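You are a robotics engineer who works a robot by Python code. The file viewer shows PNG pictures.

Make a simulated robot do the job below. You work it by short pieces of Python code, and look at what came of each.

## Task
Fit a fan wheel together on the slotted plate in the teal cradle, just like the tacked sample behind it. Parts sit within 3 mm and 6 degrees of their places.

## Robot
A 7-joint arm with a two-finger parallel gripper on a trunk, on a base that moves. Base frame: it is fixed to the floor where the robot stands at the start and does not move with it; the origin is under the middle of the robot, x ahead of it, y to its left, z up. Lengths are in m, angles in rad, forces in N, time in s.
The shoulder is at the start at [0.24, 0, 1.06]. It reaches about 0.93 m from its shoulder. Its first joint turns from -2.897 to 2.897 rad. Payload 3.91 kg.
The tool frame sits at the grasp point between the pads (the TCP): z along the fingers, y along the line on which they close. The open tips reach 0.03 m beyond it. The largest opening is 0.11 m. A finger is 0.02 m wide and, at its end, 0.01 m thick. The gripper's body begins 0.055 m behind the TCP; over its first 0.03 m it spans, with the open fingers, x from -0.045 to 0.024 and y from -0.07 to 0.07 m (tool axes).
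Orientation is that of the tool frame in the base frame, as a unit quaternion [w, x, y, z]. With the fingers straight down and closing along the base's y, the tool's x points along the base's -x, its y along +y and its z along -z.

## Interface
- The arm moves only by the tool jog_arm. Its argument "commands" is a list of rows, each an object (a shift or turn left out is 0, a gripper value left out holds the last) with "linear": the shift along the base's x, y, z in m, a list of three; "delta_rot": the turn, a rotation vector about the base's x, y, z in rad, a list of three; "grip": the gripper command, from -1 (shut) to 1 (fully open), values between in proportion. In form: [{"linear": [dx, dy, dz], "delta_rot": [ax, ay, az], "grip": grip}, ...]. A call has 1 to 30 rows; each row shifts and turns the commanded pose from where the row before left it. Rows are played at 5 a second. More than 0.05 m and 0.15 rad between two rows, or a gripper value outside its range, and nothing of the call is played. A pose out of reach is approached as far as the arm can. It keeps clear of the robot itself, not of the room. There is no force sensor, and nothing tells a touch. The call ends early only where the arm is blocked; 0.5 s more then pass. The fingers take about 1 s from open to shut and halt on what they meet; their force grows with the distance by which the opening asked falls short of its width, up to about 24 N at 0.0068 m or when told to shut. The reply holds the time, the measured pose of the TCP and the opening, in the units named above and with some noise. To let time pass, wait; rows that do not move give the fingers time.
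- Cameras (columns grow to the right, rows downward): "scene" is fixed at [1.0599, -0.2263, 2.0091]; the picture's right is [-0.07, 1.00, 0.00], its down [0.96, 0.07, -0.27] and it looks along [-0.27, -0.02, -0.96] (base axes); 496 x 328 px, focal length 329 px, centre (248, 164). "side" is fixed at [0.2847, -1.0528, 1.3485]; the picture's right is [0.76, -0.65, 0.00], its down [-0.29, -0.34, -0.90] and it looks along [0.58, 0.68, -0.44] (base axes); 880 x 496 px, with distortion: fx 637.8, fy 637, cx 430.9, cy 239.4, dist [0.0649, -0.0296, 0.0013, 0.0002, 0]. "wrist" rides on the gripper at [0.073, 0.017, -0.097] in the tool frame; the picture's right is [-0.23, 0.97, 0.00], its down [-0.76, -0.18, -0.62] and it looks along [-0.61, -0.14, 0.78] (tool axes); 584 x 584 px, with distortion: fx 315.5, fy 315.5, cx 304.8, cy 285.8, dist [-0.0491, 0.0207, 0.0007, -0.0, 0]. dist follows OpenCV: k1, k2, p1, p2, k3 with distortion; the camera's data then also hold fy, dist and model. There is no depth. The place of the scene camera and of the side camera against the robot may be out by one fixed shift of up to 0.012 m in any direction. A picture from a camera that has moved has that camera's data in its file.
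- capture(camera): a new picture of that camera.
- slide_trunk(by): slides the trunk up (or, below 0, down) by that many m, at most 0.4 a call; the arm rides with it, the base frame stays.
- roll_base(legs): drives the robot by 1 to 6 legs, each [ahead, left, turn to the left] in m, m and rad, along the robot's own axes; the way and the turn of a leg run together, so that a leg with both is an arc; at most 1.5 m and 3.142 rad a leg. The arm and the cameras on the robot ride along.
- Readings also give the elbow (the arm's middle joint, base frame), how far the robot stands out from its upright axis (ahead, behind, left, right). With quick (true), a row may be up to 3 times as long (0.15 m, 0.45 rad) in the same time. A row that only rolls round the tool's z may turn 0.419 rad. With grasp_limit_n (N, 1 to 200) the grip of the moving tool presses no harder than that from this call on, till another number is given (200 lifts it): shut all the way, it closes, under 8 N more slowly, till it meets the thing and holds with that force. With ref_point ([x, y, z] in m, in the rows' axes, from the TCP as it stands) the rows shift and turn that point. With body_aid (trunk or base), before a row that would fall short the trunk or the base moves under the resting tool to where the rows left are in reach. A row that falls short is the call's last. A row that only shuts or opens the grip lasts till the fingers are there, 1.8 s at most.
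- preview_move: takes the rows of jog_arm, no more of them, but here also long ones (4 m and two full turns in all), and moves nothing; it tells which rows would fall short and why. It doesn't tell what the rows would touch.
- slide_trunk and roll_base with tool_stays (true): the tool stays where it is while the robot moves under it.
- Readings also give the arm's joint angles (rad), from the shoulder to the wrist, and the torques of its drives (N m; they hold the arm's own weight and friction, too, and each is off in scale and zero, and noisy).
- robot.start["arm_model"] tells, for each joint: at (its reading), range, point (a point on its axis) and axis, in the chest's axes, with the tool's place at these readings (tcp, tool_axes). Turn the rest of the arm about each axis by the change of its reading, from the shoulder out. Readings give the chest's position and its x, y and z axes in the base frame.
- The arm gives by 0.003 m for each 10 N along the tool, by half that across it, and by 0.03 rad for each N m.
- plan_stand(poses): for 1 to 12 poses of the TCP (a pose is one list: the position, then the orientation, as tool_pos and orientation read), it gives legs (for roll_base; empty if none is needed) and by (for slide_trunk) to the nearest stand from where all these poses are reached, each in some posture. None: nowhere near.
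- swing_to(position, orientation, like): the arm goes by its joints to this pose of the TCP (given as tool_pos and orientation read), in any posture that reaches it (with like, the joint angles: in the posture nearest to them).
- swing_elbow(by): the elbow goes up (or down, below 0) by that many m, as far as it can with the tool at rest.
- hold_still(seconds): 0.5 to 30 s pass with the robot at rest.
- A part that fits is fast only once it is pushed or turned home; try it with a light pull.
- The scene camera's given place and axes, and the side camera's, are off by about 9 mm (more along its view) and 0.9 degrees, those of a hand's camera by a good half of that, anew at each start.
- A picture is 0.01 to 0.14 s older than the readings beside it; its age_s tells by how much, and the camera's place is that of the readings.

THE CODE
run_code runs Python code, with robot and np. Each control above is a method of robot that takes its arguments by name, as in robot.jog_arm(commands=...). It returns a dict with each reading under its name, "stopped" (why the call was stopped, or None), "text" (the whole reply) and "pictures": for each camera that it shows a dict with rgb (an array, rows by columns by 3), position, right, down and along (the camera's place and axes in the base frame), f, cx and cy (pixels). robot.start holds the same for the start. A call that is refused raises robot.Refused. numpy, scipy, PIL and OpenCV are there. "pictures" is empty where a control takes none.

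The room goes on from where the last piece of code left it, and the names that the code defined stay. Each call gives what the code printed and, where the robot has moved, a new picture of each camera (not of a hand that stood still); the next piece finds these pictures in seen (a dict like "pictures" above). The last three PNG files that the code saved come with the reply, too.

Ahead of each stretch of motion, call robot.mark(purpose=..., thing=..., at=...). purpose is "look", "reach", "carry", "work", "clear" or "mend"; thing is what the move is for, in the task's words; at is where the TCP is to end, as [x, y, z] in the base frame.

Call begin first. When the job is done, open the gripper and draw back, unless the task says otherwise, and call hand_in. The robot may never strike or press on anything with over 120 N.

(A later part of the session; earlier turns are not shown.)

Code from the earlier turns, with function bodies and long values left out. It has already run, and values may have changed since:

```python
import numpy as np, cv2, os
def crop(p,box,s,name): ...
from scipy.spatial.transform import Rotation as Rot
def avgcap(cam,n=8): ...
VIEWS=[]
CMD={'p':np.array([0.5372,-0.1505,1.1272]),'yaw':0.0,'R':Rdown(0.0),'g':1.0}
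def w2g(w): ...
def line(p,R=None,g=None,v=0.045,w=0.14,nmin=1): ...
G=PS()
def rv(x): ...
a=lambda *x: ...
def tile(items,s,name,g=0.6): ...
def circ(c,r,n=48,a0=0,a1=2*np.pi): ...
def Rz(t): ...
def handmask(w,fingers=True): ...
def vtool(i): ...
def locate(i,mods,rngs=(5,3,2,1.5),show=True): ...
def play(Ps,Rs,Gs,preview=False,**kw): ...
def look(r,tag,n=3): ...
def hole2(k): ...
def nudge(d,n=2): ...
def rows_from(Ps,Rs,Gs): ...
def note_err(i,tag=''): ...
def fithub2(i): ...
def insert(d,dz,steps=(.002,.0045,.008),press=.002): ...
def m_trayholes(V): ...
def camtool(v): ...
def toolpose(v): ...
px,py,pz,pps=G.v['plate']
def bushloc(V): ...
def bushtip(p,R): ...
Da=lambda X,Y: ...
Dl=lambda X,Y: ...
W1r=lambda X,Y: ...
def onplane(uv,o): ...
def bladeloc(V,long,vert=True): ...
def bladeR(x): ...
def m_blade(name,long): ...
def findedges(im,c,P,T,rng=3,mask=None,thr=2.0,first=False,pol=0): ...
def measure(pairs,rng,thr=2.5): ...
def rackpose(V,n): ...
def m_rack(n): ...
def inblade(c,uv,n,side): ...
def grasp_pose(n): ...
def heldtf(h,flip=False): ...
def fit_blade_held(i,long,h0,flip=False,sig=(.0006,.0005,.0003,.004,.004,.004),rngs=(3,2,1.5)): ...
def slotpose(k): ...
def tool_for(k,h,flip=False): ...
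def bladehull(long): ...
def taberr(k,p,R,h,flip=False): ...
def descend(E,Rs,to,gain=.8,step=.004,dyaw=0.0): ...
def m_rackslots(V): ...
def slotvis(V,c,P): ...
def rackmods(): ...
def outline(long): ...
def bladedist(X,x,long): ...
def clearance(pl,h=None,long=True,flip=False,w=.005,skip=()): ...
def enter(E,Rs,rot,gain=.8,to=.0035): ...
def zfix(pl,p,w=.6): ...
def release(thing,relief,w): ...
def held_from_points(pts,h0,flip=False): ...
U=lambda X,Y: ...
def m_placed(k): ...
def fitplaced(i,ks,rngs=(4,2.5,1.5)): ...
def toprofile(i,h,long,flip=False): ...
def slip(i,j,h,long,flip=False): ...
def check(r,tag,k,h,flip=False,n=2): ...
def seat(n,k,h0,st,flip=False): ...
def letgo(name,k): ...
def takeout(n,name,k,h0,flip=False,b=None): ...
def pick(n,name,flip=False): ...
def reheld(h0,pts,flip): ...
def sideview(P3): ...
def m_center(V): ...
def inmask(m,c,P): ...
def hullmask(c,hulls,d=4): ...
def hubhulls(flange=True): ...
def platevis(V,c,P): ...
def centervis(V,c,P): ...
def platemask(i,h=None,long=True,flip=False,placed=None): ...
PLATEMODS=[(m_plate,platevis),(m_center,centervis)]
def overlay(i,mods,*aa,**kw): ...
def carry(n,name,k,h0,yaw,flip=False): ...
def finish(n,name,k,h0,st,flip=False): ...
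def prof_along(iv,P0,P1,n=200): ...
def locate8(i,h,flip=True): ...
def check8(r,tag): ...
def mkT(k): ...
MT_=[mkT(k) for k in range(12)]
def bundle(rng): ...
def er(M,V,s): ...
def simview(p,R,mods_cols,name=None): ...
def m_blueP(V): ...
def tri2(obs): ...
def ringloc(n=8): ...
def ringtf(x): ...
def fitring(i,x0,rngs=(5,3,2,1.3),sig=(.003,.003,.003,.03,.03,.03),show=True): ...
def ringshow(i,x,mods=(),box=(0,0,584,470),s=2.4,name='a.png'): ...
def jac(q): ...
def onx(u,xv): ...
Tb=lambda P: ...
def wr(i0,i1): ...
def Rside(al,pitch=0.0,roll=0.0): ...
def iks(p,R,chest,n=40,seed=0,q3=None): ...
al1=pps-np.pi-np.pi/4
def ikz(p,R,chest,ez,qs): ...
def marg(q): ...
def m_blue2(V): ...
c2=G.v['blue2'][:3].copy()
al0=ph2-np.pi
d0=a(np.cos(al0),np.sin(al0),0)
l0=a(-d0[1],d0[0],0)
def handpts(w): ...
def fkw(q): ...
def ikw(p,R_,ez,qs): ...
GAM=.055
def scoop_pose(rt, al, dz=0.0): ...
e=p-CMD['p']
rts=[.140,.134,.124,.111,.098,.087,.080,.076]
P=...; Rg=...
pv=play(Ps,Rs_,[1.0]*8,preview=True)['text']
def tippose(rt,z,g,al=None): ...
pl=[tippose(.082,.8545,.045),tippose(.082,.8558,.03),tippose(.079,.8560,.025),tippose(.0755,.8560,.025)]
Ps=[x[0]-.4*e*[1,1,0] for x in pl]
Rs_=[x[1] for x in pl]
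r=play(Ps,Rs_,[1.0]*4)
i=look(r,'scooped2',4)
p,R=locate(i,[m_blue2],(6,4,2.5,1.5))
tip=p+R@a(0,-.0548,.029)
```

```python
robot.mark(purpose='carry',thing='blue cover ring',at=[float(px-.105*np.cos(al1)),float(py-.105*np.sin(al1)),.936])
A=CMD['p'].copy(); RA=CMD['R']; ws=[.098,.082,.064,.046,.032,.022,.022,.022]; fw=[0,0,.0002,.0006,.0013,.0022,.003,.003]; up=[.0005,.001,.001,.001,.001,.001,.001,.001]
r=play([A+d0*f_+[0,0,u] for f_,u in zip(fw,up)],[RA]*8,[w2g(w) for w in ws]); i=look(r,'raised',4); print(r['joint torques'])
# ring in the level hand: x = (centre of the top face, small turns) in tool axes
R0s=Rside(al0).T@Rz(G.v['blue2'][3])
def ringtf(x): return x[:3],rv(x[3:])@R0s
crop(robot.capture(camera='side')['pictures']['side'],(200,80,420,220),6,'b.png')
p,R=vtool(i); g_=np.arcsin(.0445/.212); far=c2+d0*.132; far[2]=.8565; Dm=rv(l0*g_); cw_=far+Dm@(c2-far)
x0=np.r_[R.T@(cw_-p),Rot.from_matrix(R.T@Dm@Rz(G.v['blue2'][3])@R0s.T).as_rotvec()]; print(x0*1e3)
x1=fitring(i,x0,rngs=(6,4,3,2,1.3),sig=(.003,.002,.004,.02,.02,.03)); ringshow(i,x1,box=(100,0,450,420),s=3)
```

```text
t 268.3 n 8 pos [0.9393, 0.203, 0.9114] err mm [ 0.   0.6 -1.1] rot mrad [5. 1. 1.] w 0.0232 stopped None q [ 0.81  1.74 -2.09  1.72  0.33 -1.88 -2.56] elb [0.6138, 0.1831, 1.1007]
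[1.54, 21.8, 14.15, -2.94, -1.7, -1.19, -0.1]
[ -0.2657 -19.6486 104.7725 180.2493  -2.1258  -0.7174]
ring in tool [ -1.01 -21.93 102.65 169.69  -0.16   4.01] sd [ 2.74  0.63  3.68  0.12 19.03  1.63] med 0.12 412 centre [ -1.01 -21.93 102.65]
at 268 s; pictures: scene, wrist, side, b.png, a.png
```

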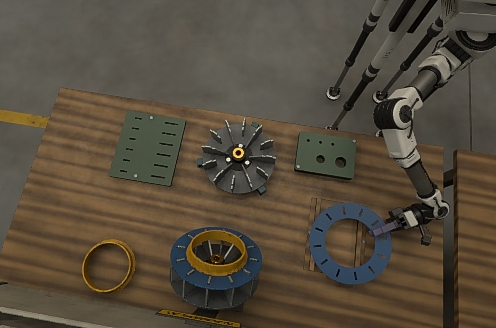

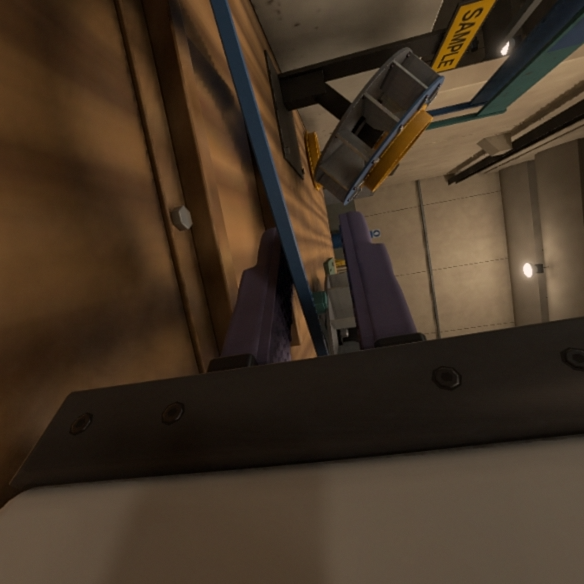

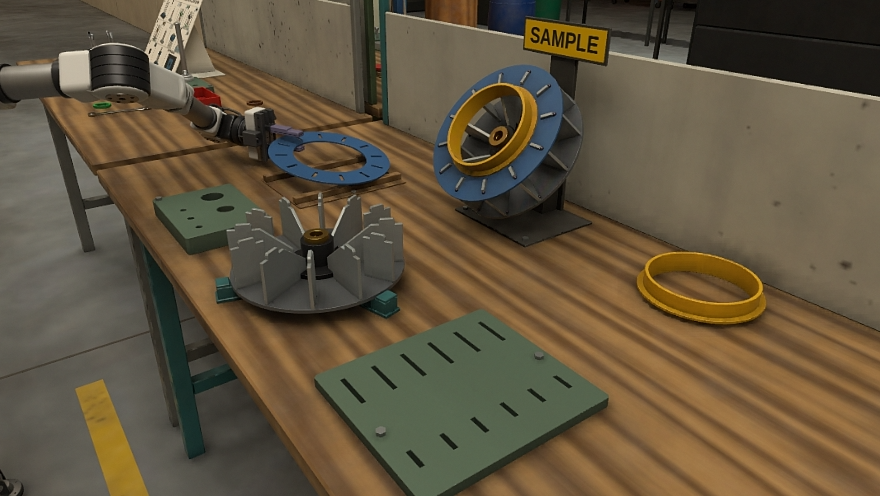

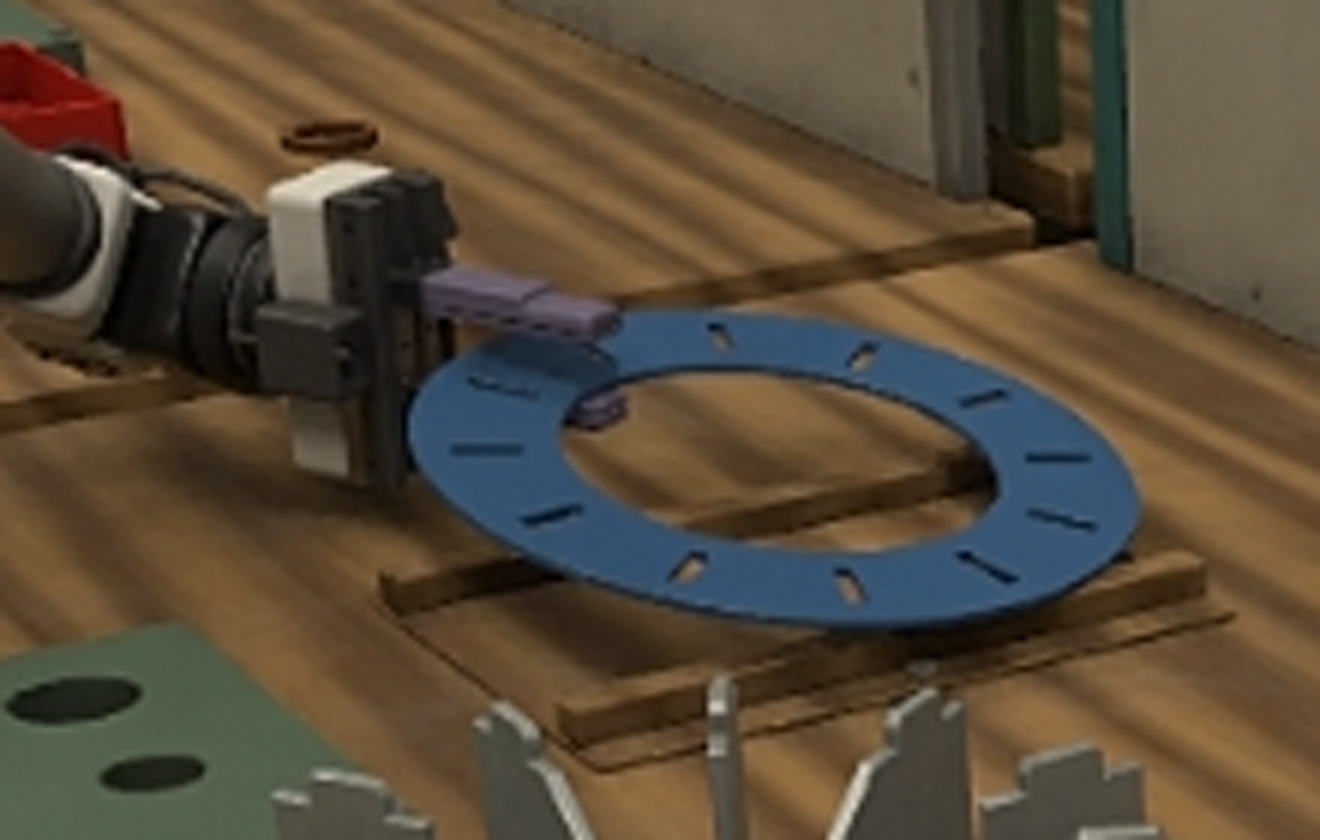

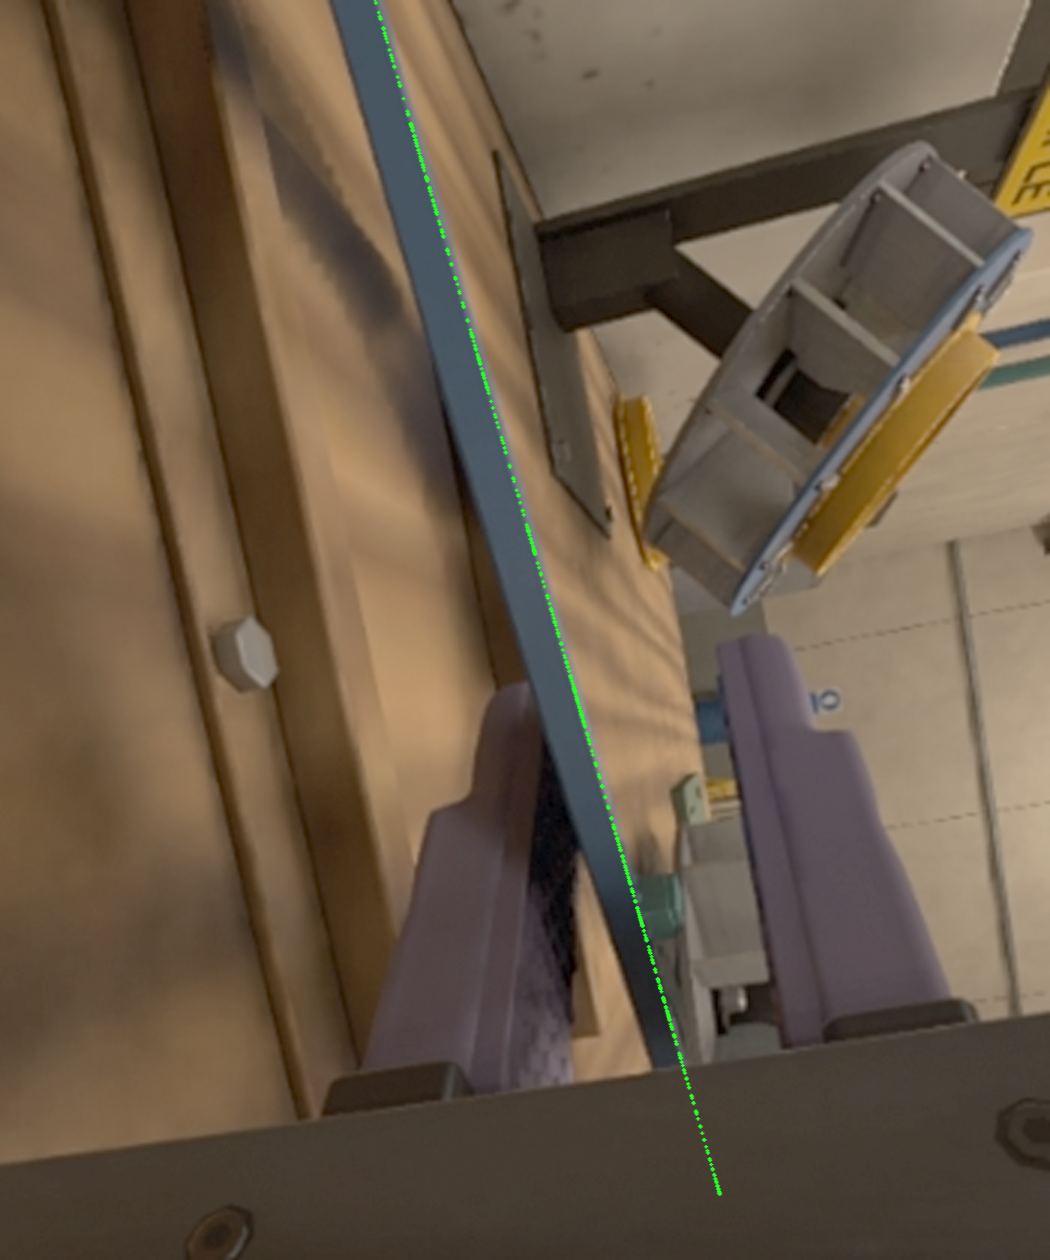

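```python
J=jac(np.array(r['joint angles'])); dt=np.array(VIEWS[i]['tq'])-np.array(VIEWS[143]['tq']); print('dtau',dt,'Jz',J[2].round(3), 'moment arm',(J[2]+np.cross(J[3:].T,vtool(i)[1]@a(0,-.0116,.025))[:,2]).round(3))
A=CMD['p'].copy(); RA=CMD['R'].copy(); cp=A+RA@a(0,-.0116,.025); Ps=[];Rs_=[]
for s in (.12,.35,.62,.85,1,1,1):
    D=rv(l0*.205*s); Ps.append(cp+D@(A-cp)+a(0,0,-.002*s)+d0*.0012*s); Rs_.append(D@RA)
Gs=[CMD['g']]*2+[w2g(.014),-1,-1,-1,-1]
print('lowest',[(handpts(.02)@R_.T+P)[:,2].min().round(4) for P,R_ in zip(Ps,Rs_)])
pv=play(Ps,Rs_,Gs,preview=True)['text']; print(pv)
if 'every row is in reach' in pv:
    r=play(Ps,Rs_,Gs); i=look(r,'pinched',4); print(r['joint torques']); ip=i
    x1=fitring(i,a(0,.002,.103,0,0,0),rngs=(6,4,3,2,1.3),sig=(.003,.002,.004,.03,.02,.03)); ringshow(i,x1,box=(150,0,450,380),s=3.5)
    crop(robot.capture(camera='side')['pictures']['side'],(200,80,420,220),6,'b.png')
```

```text
dtau [ 1.84  4.51  2.93 -1.62 -0.81 -0.53 -0.1 ] Jz [ 0.     0.565  0.279 -0.139 -0.164 -0.112 -0.   ] moment arm [-0.     0.588  0.272 -0.15  -0.183 -0.125 -0.   ]
lowest [np.float64(0.8457), np.float64(0.8492), np.float64(0.8534), np.float64(0.8572), np.float64(0.8597), np.float64(0.8597), np.float64(0.8597)]
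every row is in reach
t 269.9 n 7 pos [0.941, 0.1986, 0.9132] err mm [-0.1 -0.  -2.1] rot mrad [2. 2. 3.] w 0.0038 stopped None q [ 0.86  1.78 -2.02  1.74  0.52 -1.76 -2.6 ] elb [0.6032, 0.1758, 1.1187]
[0.81, 20.88, 14.96, -3.02, -1.5, -1.23, -0.18]
ring in tool [ -0.58   0.66 105.98  -0.49   8.91  13.81] sd [0.08 0.04 0.35 0.27 1.06 0.71] med 0.42 185 centre [ -0.58   0.66 105.98]
at 270 s; pictures: scene, wrist, side, a.png, b.png
```

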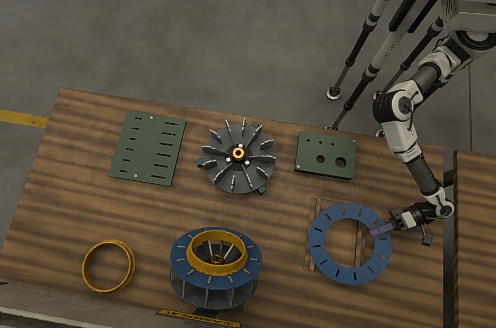

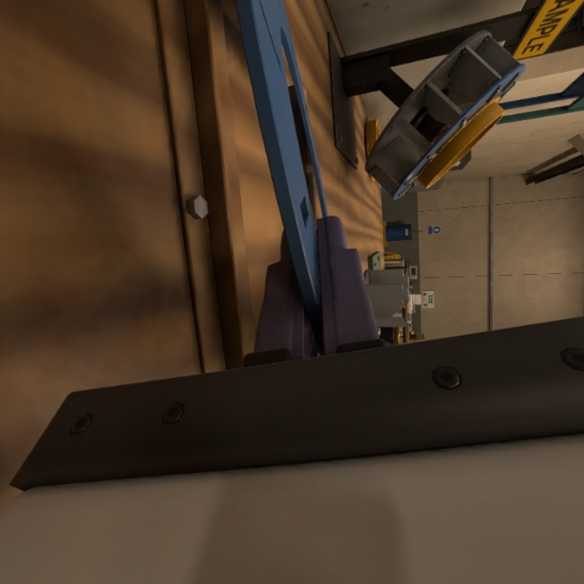

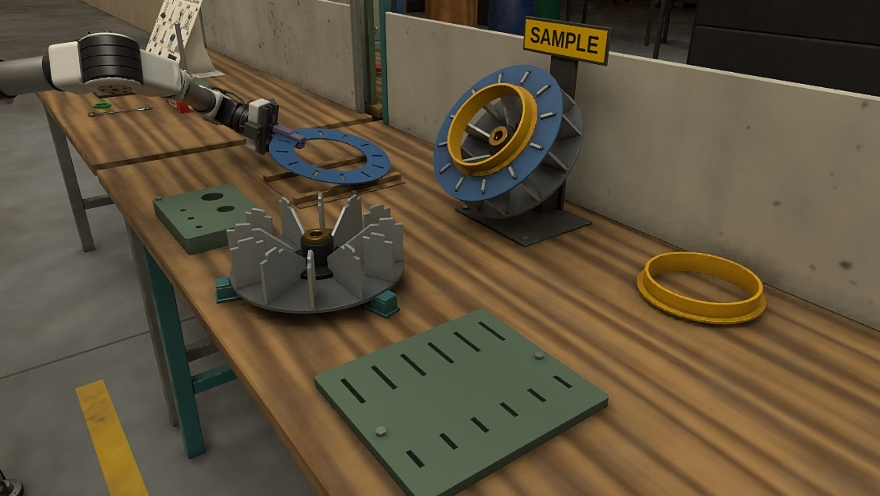

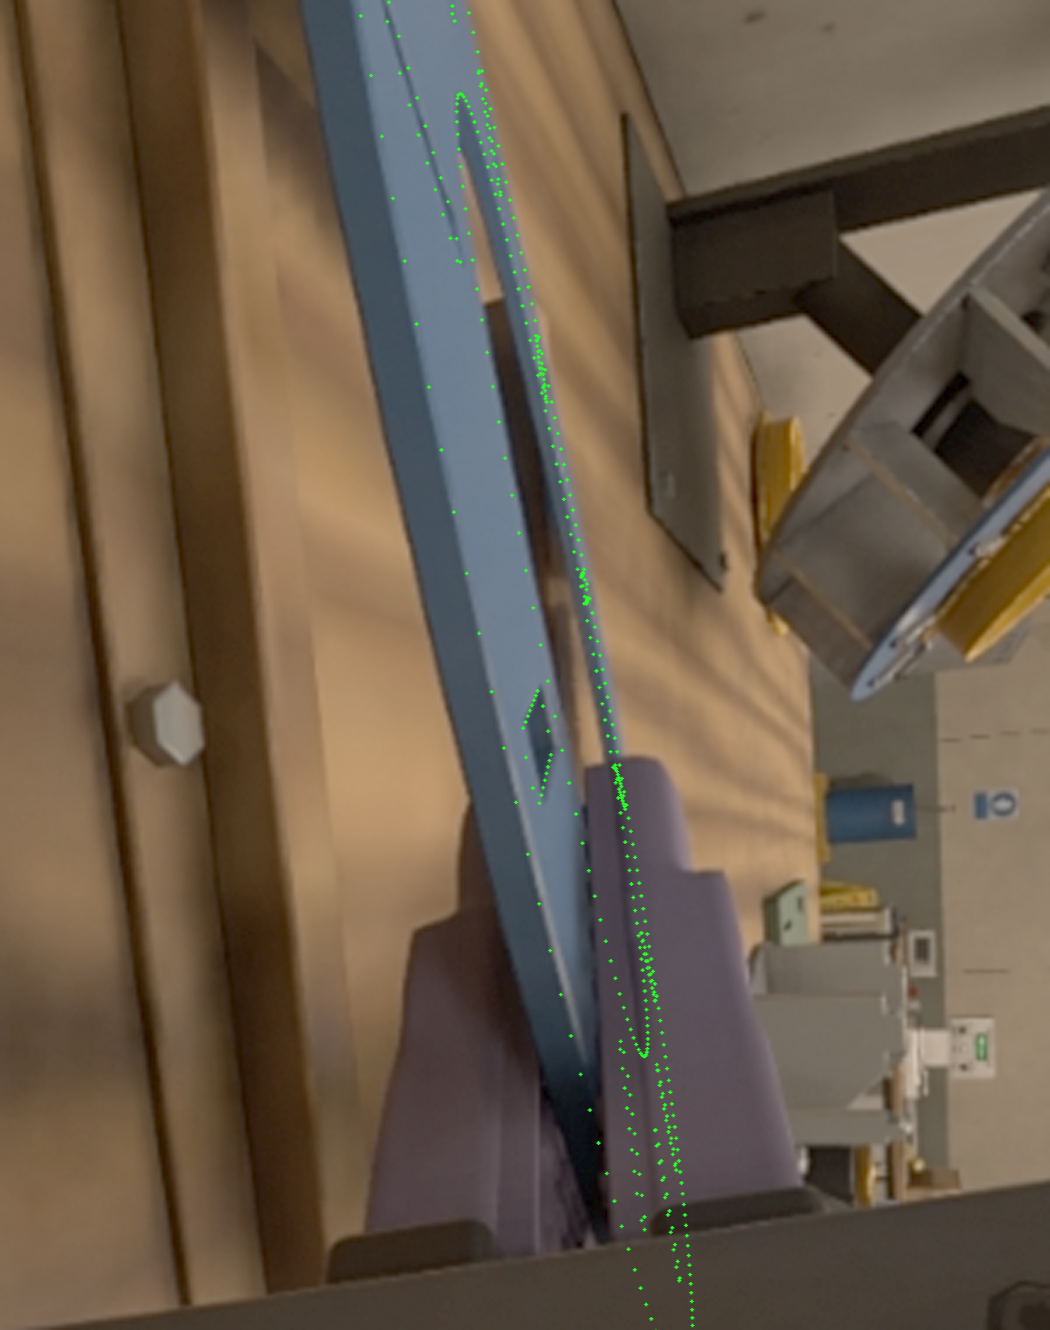

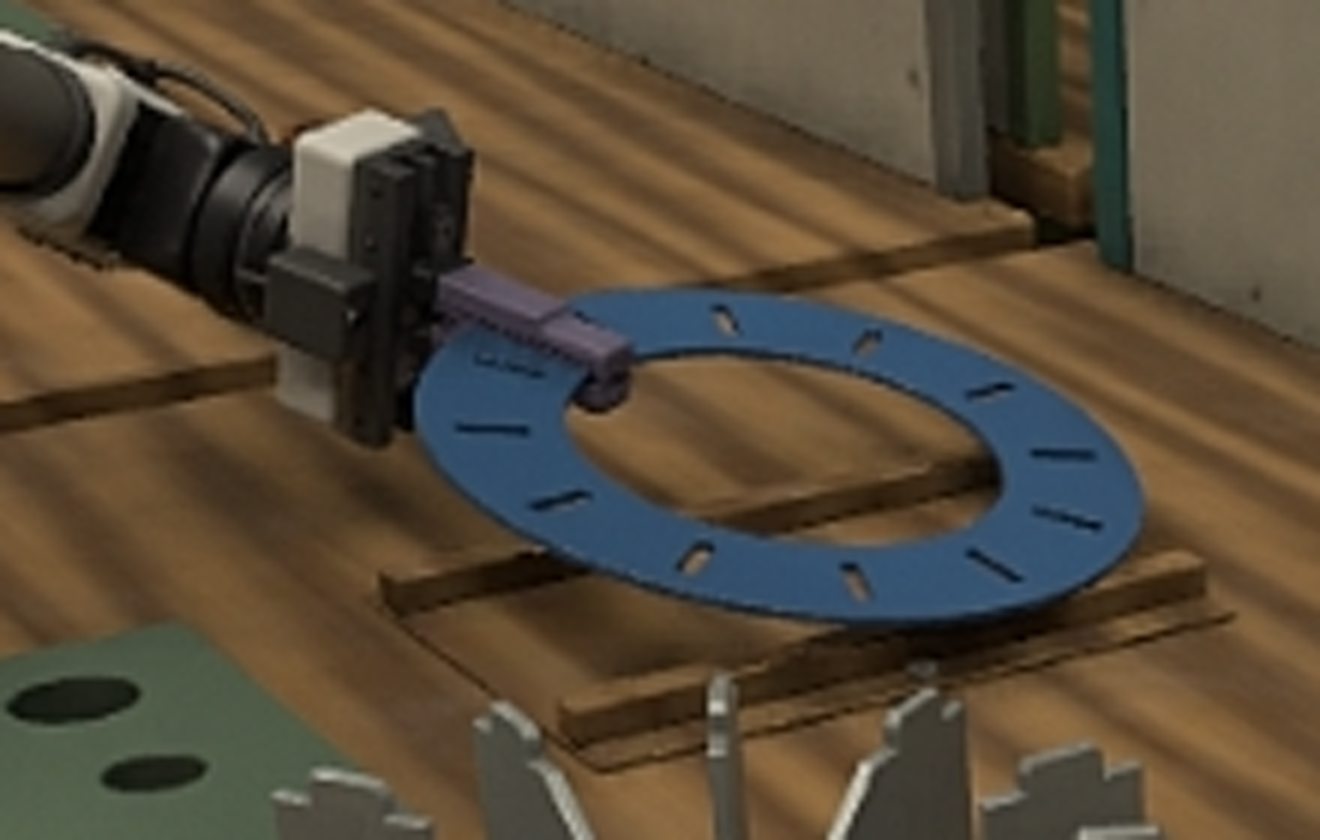

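```python
A=CMD['p'].copy(); RA=CMD['R'].copy(); Ps=[];Rs_=[]
for s in (.06,.17,.32,.5,.68,.84,.95,1):
    Ps.append(A+a(0,0,.012*s)); Rs_.append(rv(-l0*.085*s)@RA)
pv=play(Ps,Rs_,[-1]*8,preview=True)['text']; print(pv)
if 'every row is in reach' in pv:
    r=play(Ps,Rs_,[-1]*8); i=look(r,'lifted',4); print(r['joint torques']); il=i
    tile([(VIEWS[ip],(210,0,370,370)),(VIEWS[il],(210,0,370,370))],3.5,'a.png')
    crop(robot.capture(camera='side')['pictures']['side'],(200,80,420,220),6,'b.png')
```

```text
every row is in reach
t 272.9 n 8 pos [0.94, 0.1981, 0.9268] err mm [-1.1 -0.5 -0.5] rot mrad [4. 1. 4.] w 0.004 stopped None q [ 0.84  1.8  -2.04  1.75  0.47 -1.8  -2.58] elb [0.6021, 0.1799, 1.1233]
[0.15, 24.03, 16.19, -3.08, -2.83, -1.95, 0.0]
at 273 s; pictures: scene, wrist, side, a.png, b.png
```

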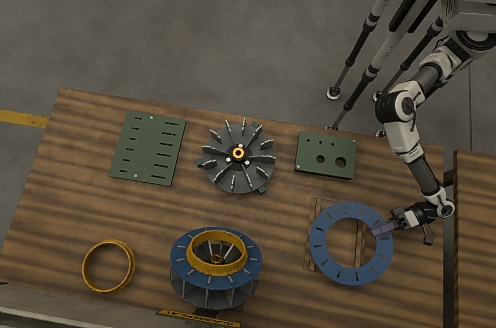

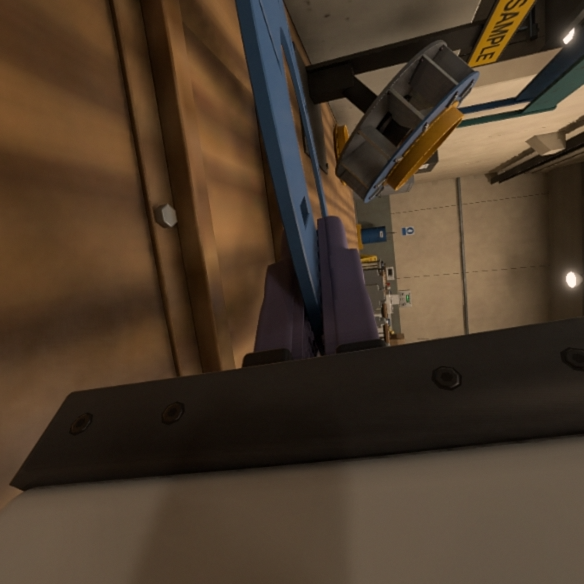

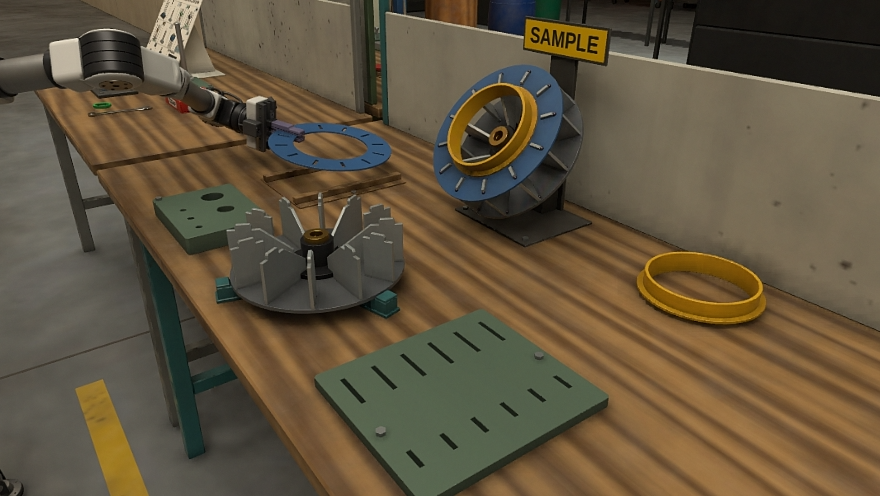

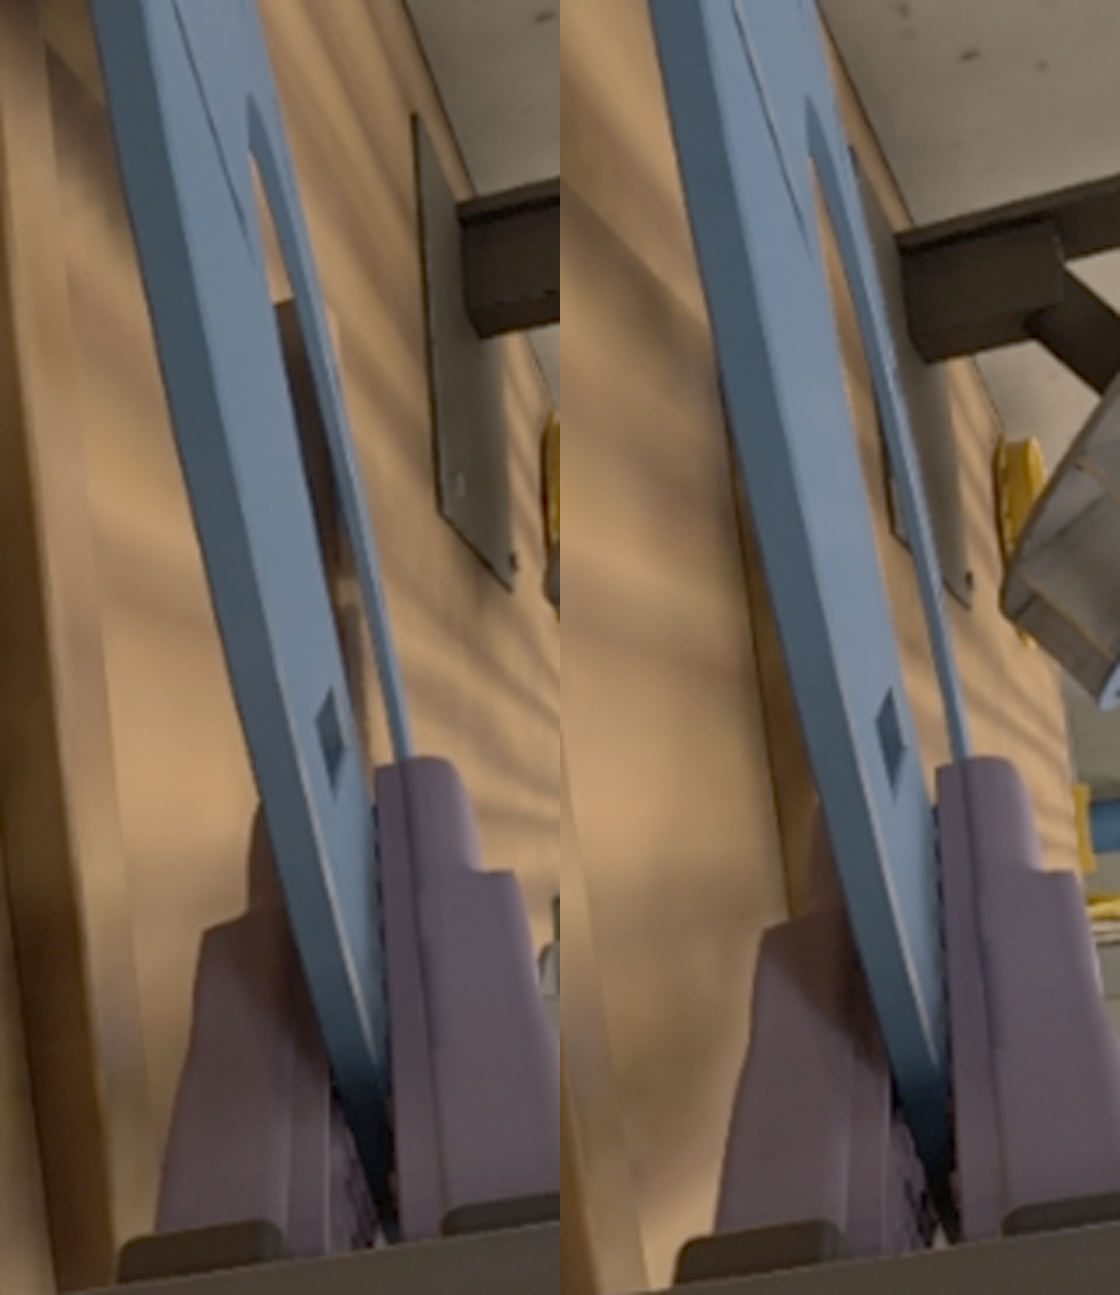

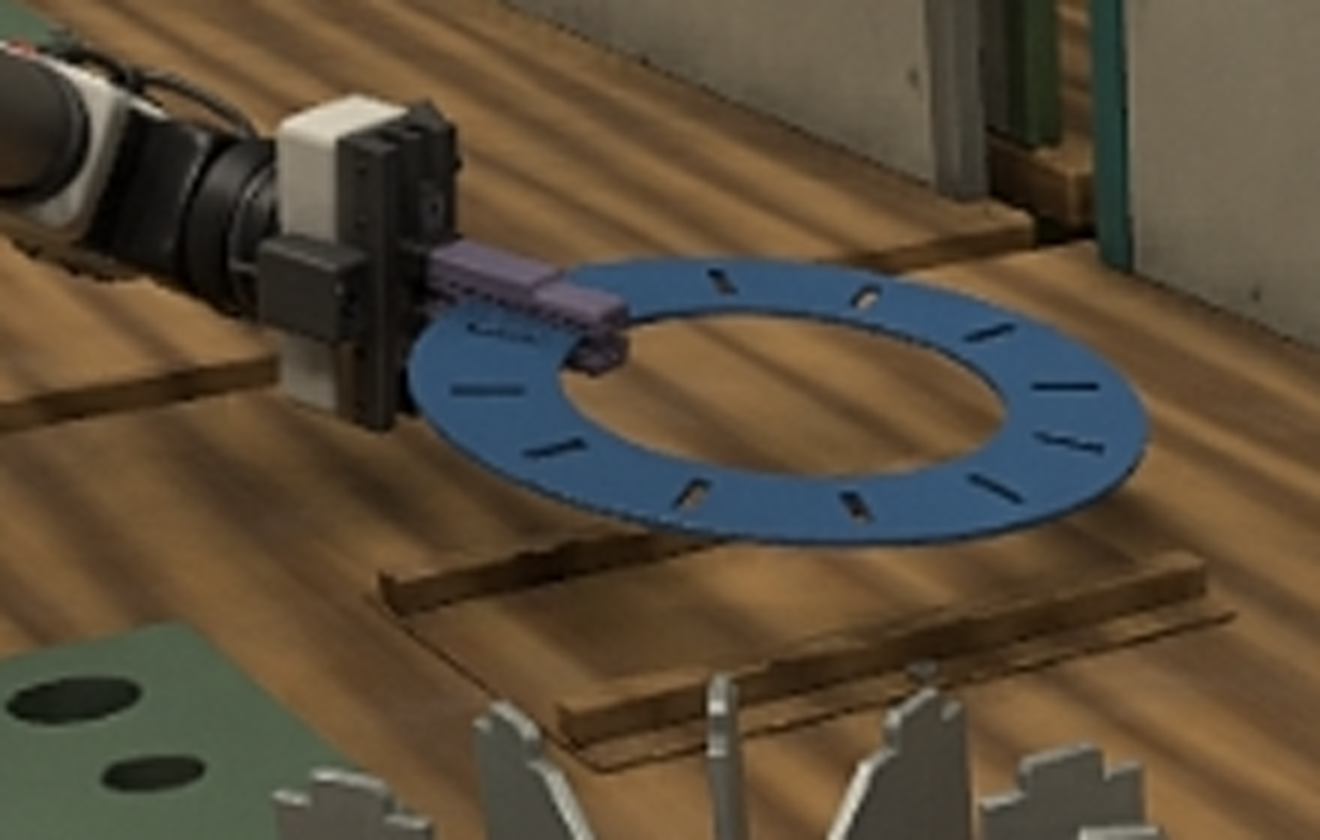

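```python
BG={c_:avgcap(c_,24)[0] for c_ in ('scene','side')}; FIX={'lifted':BG}
al1=pps-np.pi-np.pi/4; d1=a(np.cos(al1),np.sin(al1),0); l1=a(-d1[1],d1[0],0)
ztab=pz-.0004+G.v['tdim'][4]; zsh=pz-.0004+G.v['tdim'][3]; print(np.degrees(al1),ztab,zsh)
Pend=a(px,py,ztab+.002+.016)-d1*.1055; A=CMD['p'].copy(); RA=CMD['R'].copy()
t=np.linspace(0,1,400)[:,None]; Z=a(0,0,1); B1=A+Z*.075+a(-.01,-.015,0); B2=Pend+Z*.05+a(.015,.02,0)
Bz=(1-t)**3*A+3*(1-t)**2*t*B1+3*(1-t)*t**2*B2+t**3*Pend
L_=np.r_[0,np.cumsum(np.linalg.norm(np.diff(Bz,axis=0),axis=1))]; n=27; tt_=np.arange(1,n+1)/n; s=tt_-np.sin(2*np.pi*tt_)/(2*np.pi)*.93; s/=s[-1]
Ps=[a(*[np.interp(x*L_[-1],L_,Bz[:,k_]) for k_ in range(3)]) for x in s]
g0=np.arcsin(-RA[2,2]); Rs_=[Rside(al0+(al1-al0)*x,g0*max(0,1-x/.35)**2-.004*min(1,x/.35)) for x in s]
print(g0,'step',np.linalg.norm(np.diff(np.r_[[A],Ps],axis=0),axis=1).round(3))
ringpts=np.r_[circ(np.zeros(3),.132,36)[0],circ(np.zeros(3),.08,24)[0]]@Rside(0).T@Rside(0)
rp=np.array([[r_*np.cos(u),-.002,.1055+r_*np.sin(u)] for r_ in (.08,.106,.132) for u in np.arange(36)*np.pi/18])
for P,R_ in zip(Ps,Rs_):
    W_=np.r_[rp,handpts(.004)]@R_.T+P; rr=np.linalg.norm(W_[:,:2]-[px,py],axis=1); ins=rr<.14
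    print(P.round(3),'over wheel',(W_[ins,2].min()-ztab).round(3) if ins.any() else None,'lowest',W_[:,2].min().round(3),'sample',np.min([np.linalg.norm(W_[:,:2]-q_,axis=1).min() for q_ in ([1.02,-.19],[.985,-.29],[1.07,-.18])]).round(3))
print(play(Ps,Rs_,[-1]*n,preview=True)['text'])
```

```text
-50.22830737006184 0.942060544887168 0.9330542473189108
0.145 step [0.002 0.002 0.004 0.007 0.01  0.014 0.018 0.022 0.026 0.03  0.033 0.035 0.036 0.037 0.036 0.035 0.033 0.03  0.026 0.022 0.018 0.014 0.01  0.007
 0.004 0.002 0.002]
[0.941 0.198 0.929] over wheel None lowest 0.867 sample 0.166
[0.94  0.198 0.931] over wheel None lowest 0.869 sample 0.165
[0.939 0.196 0.935] over wheel None lowest 0.873 sample 0.163
[0.937 0.192 0.94 ] over wheel None lowest 0.877 sample 0.16
[0.932 0.186 0.947] over wheel None lowest 0.883 sample 0.154
[0.925 0.176 0.954] over wheel None lowest 0.889 sample 0.145
[0.915 0.163 0.961] over wheel None lowest 0.894 sample 0.134
[0.902 0.145 0.967] over wheel None lowest 0.9 sample 0.12
[0.887 0.125 0.973] over wheel None lowest 0.905 sample 0.106
[0.869 0.102 0.979] over wheel None lowest 0.909 sample 0.091
[0.85  0.075 0.983] over wheel None lowest 0.913 sample 0.079
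[0.829 0.047 0.987] over wheel None lowest 0.916 sample 0.069
[0.807 0.018 0.99 ] over wheel 0.046 lowest 0.919 sample 0.065
[ 0.785 -0.011  0.991] over wheel 0.047 lowest 0.921 sample 0.067
[ 0.763 -0.041  0.992] over wheel 0.048 lowest 0.921 sample 0.075
[ 0.742 -0.069  0.991] over wheel 0.048 lowest 0.921 sample 0.089
[ 0.723 -0.095  0.99 ] over wheel 0.046 lowest 0.92 sample 0.097
[ 0.705 -0.119  0.988] over wheel 0.035 lowest 0.918 sample 0.101
[ 0.689 -0.14   0.985] over wheel 0.026 lowest 0.915 sample 0.109
[ 0.676 -0.157  0.982] over wheel 0.023 lowest 0.911 sample 0.116
[ 0.666 -0.171  0.978] over wheel 0.019 lowest 0.907 sample 0.124
[ 0.658 -0.182  0.974] over wheel 0.015 lowest 0.903 sample 0.131
[ 0.652 -0.19   0.97 ] over wheel 0.011 lowest 0.899 sample 0.135
[ 0.648 -0.195  0.966] over wheel 0.007 lowest 0.896 sample 0.138
[ 0.647 -0.197  0.963] over wheel 0.004 lowest 0.893 sample 0.14
[ 0.646 -0.198  0.961] over wheel 0.002 lowest 0.891 sample 0.14
[ 0.645 -0.199  0.96 ] over wheel 0.001 lowest 0.89 sample 0.141
every row is in reach
at 273 s; pictures: scene, wrist, side
```

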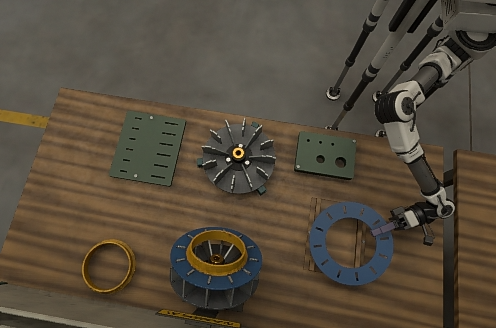

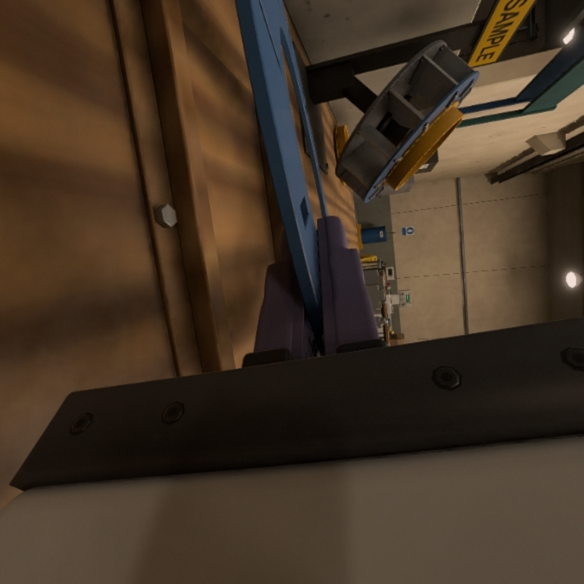

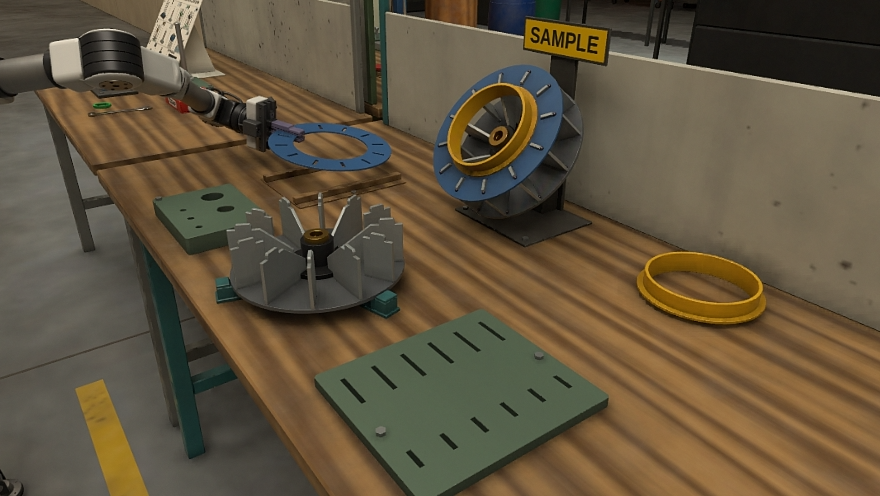

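```python
Ps=[P+a(0,0,.004*min(1,x*1.5)) for P,x in zip(Ps,s)]
r=play(Ps,Rs_,[-1]*n); i=look(r,'ringHover',6); ih=i; print(r['joint torques'])
FIX['hover']={c_:avgcap(c_,24)[0] for c_ in ('scene','side')}
crop(FIX['hover']['side'],(190,140,430,325),6,'b.png'); crop(FIX['hover']['scene'],(185,100,295,205),10,'c.png')
overlay(i,PLATEMODS+MT_,(0,0,400,420),3.2,'a.png');
```

```text
t 279.1 n 27 pos [0.6454, -0.2, 0.9639] err mm [ 0.2 -1.1 -0.2] rot mrad [2. 5. 1.] w 0.004 stopped None q [ 2.01  1.82 -2.03  1.8  -0.5  -0.73 -2.34] elb [0.2236, 0.0911, 1.1318]
[0.52, 21.56, 23.28, -3.42, -1.6, -2.64, -0.04]
at 279 s; pictures: scene, wrist, side, b.png, c.png, a.png
```

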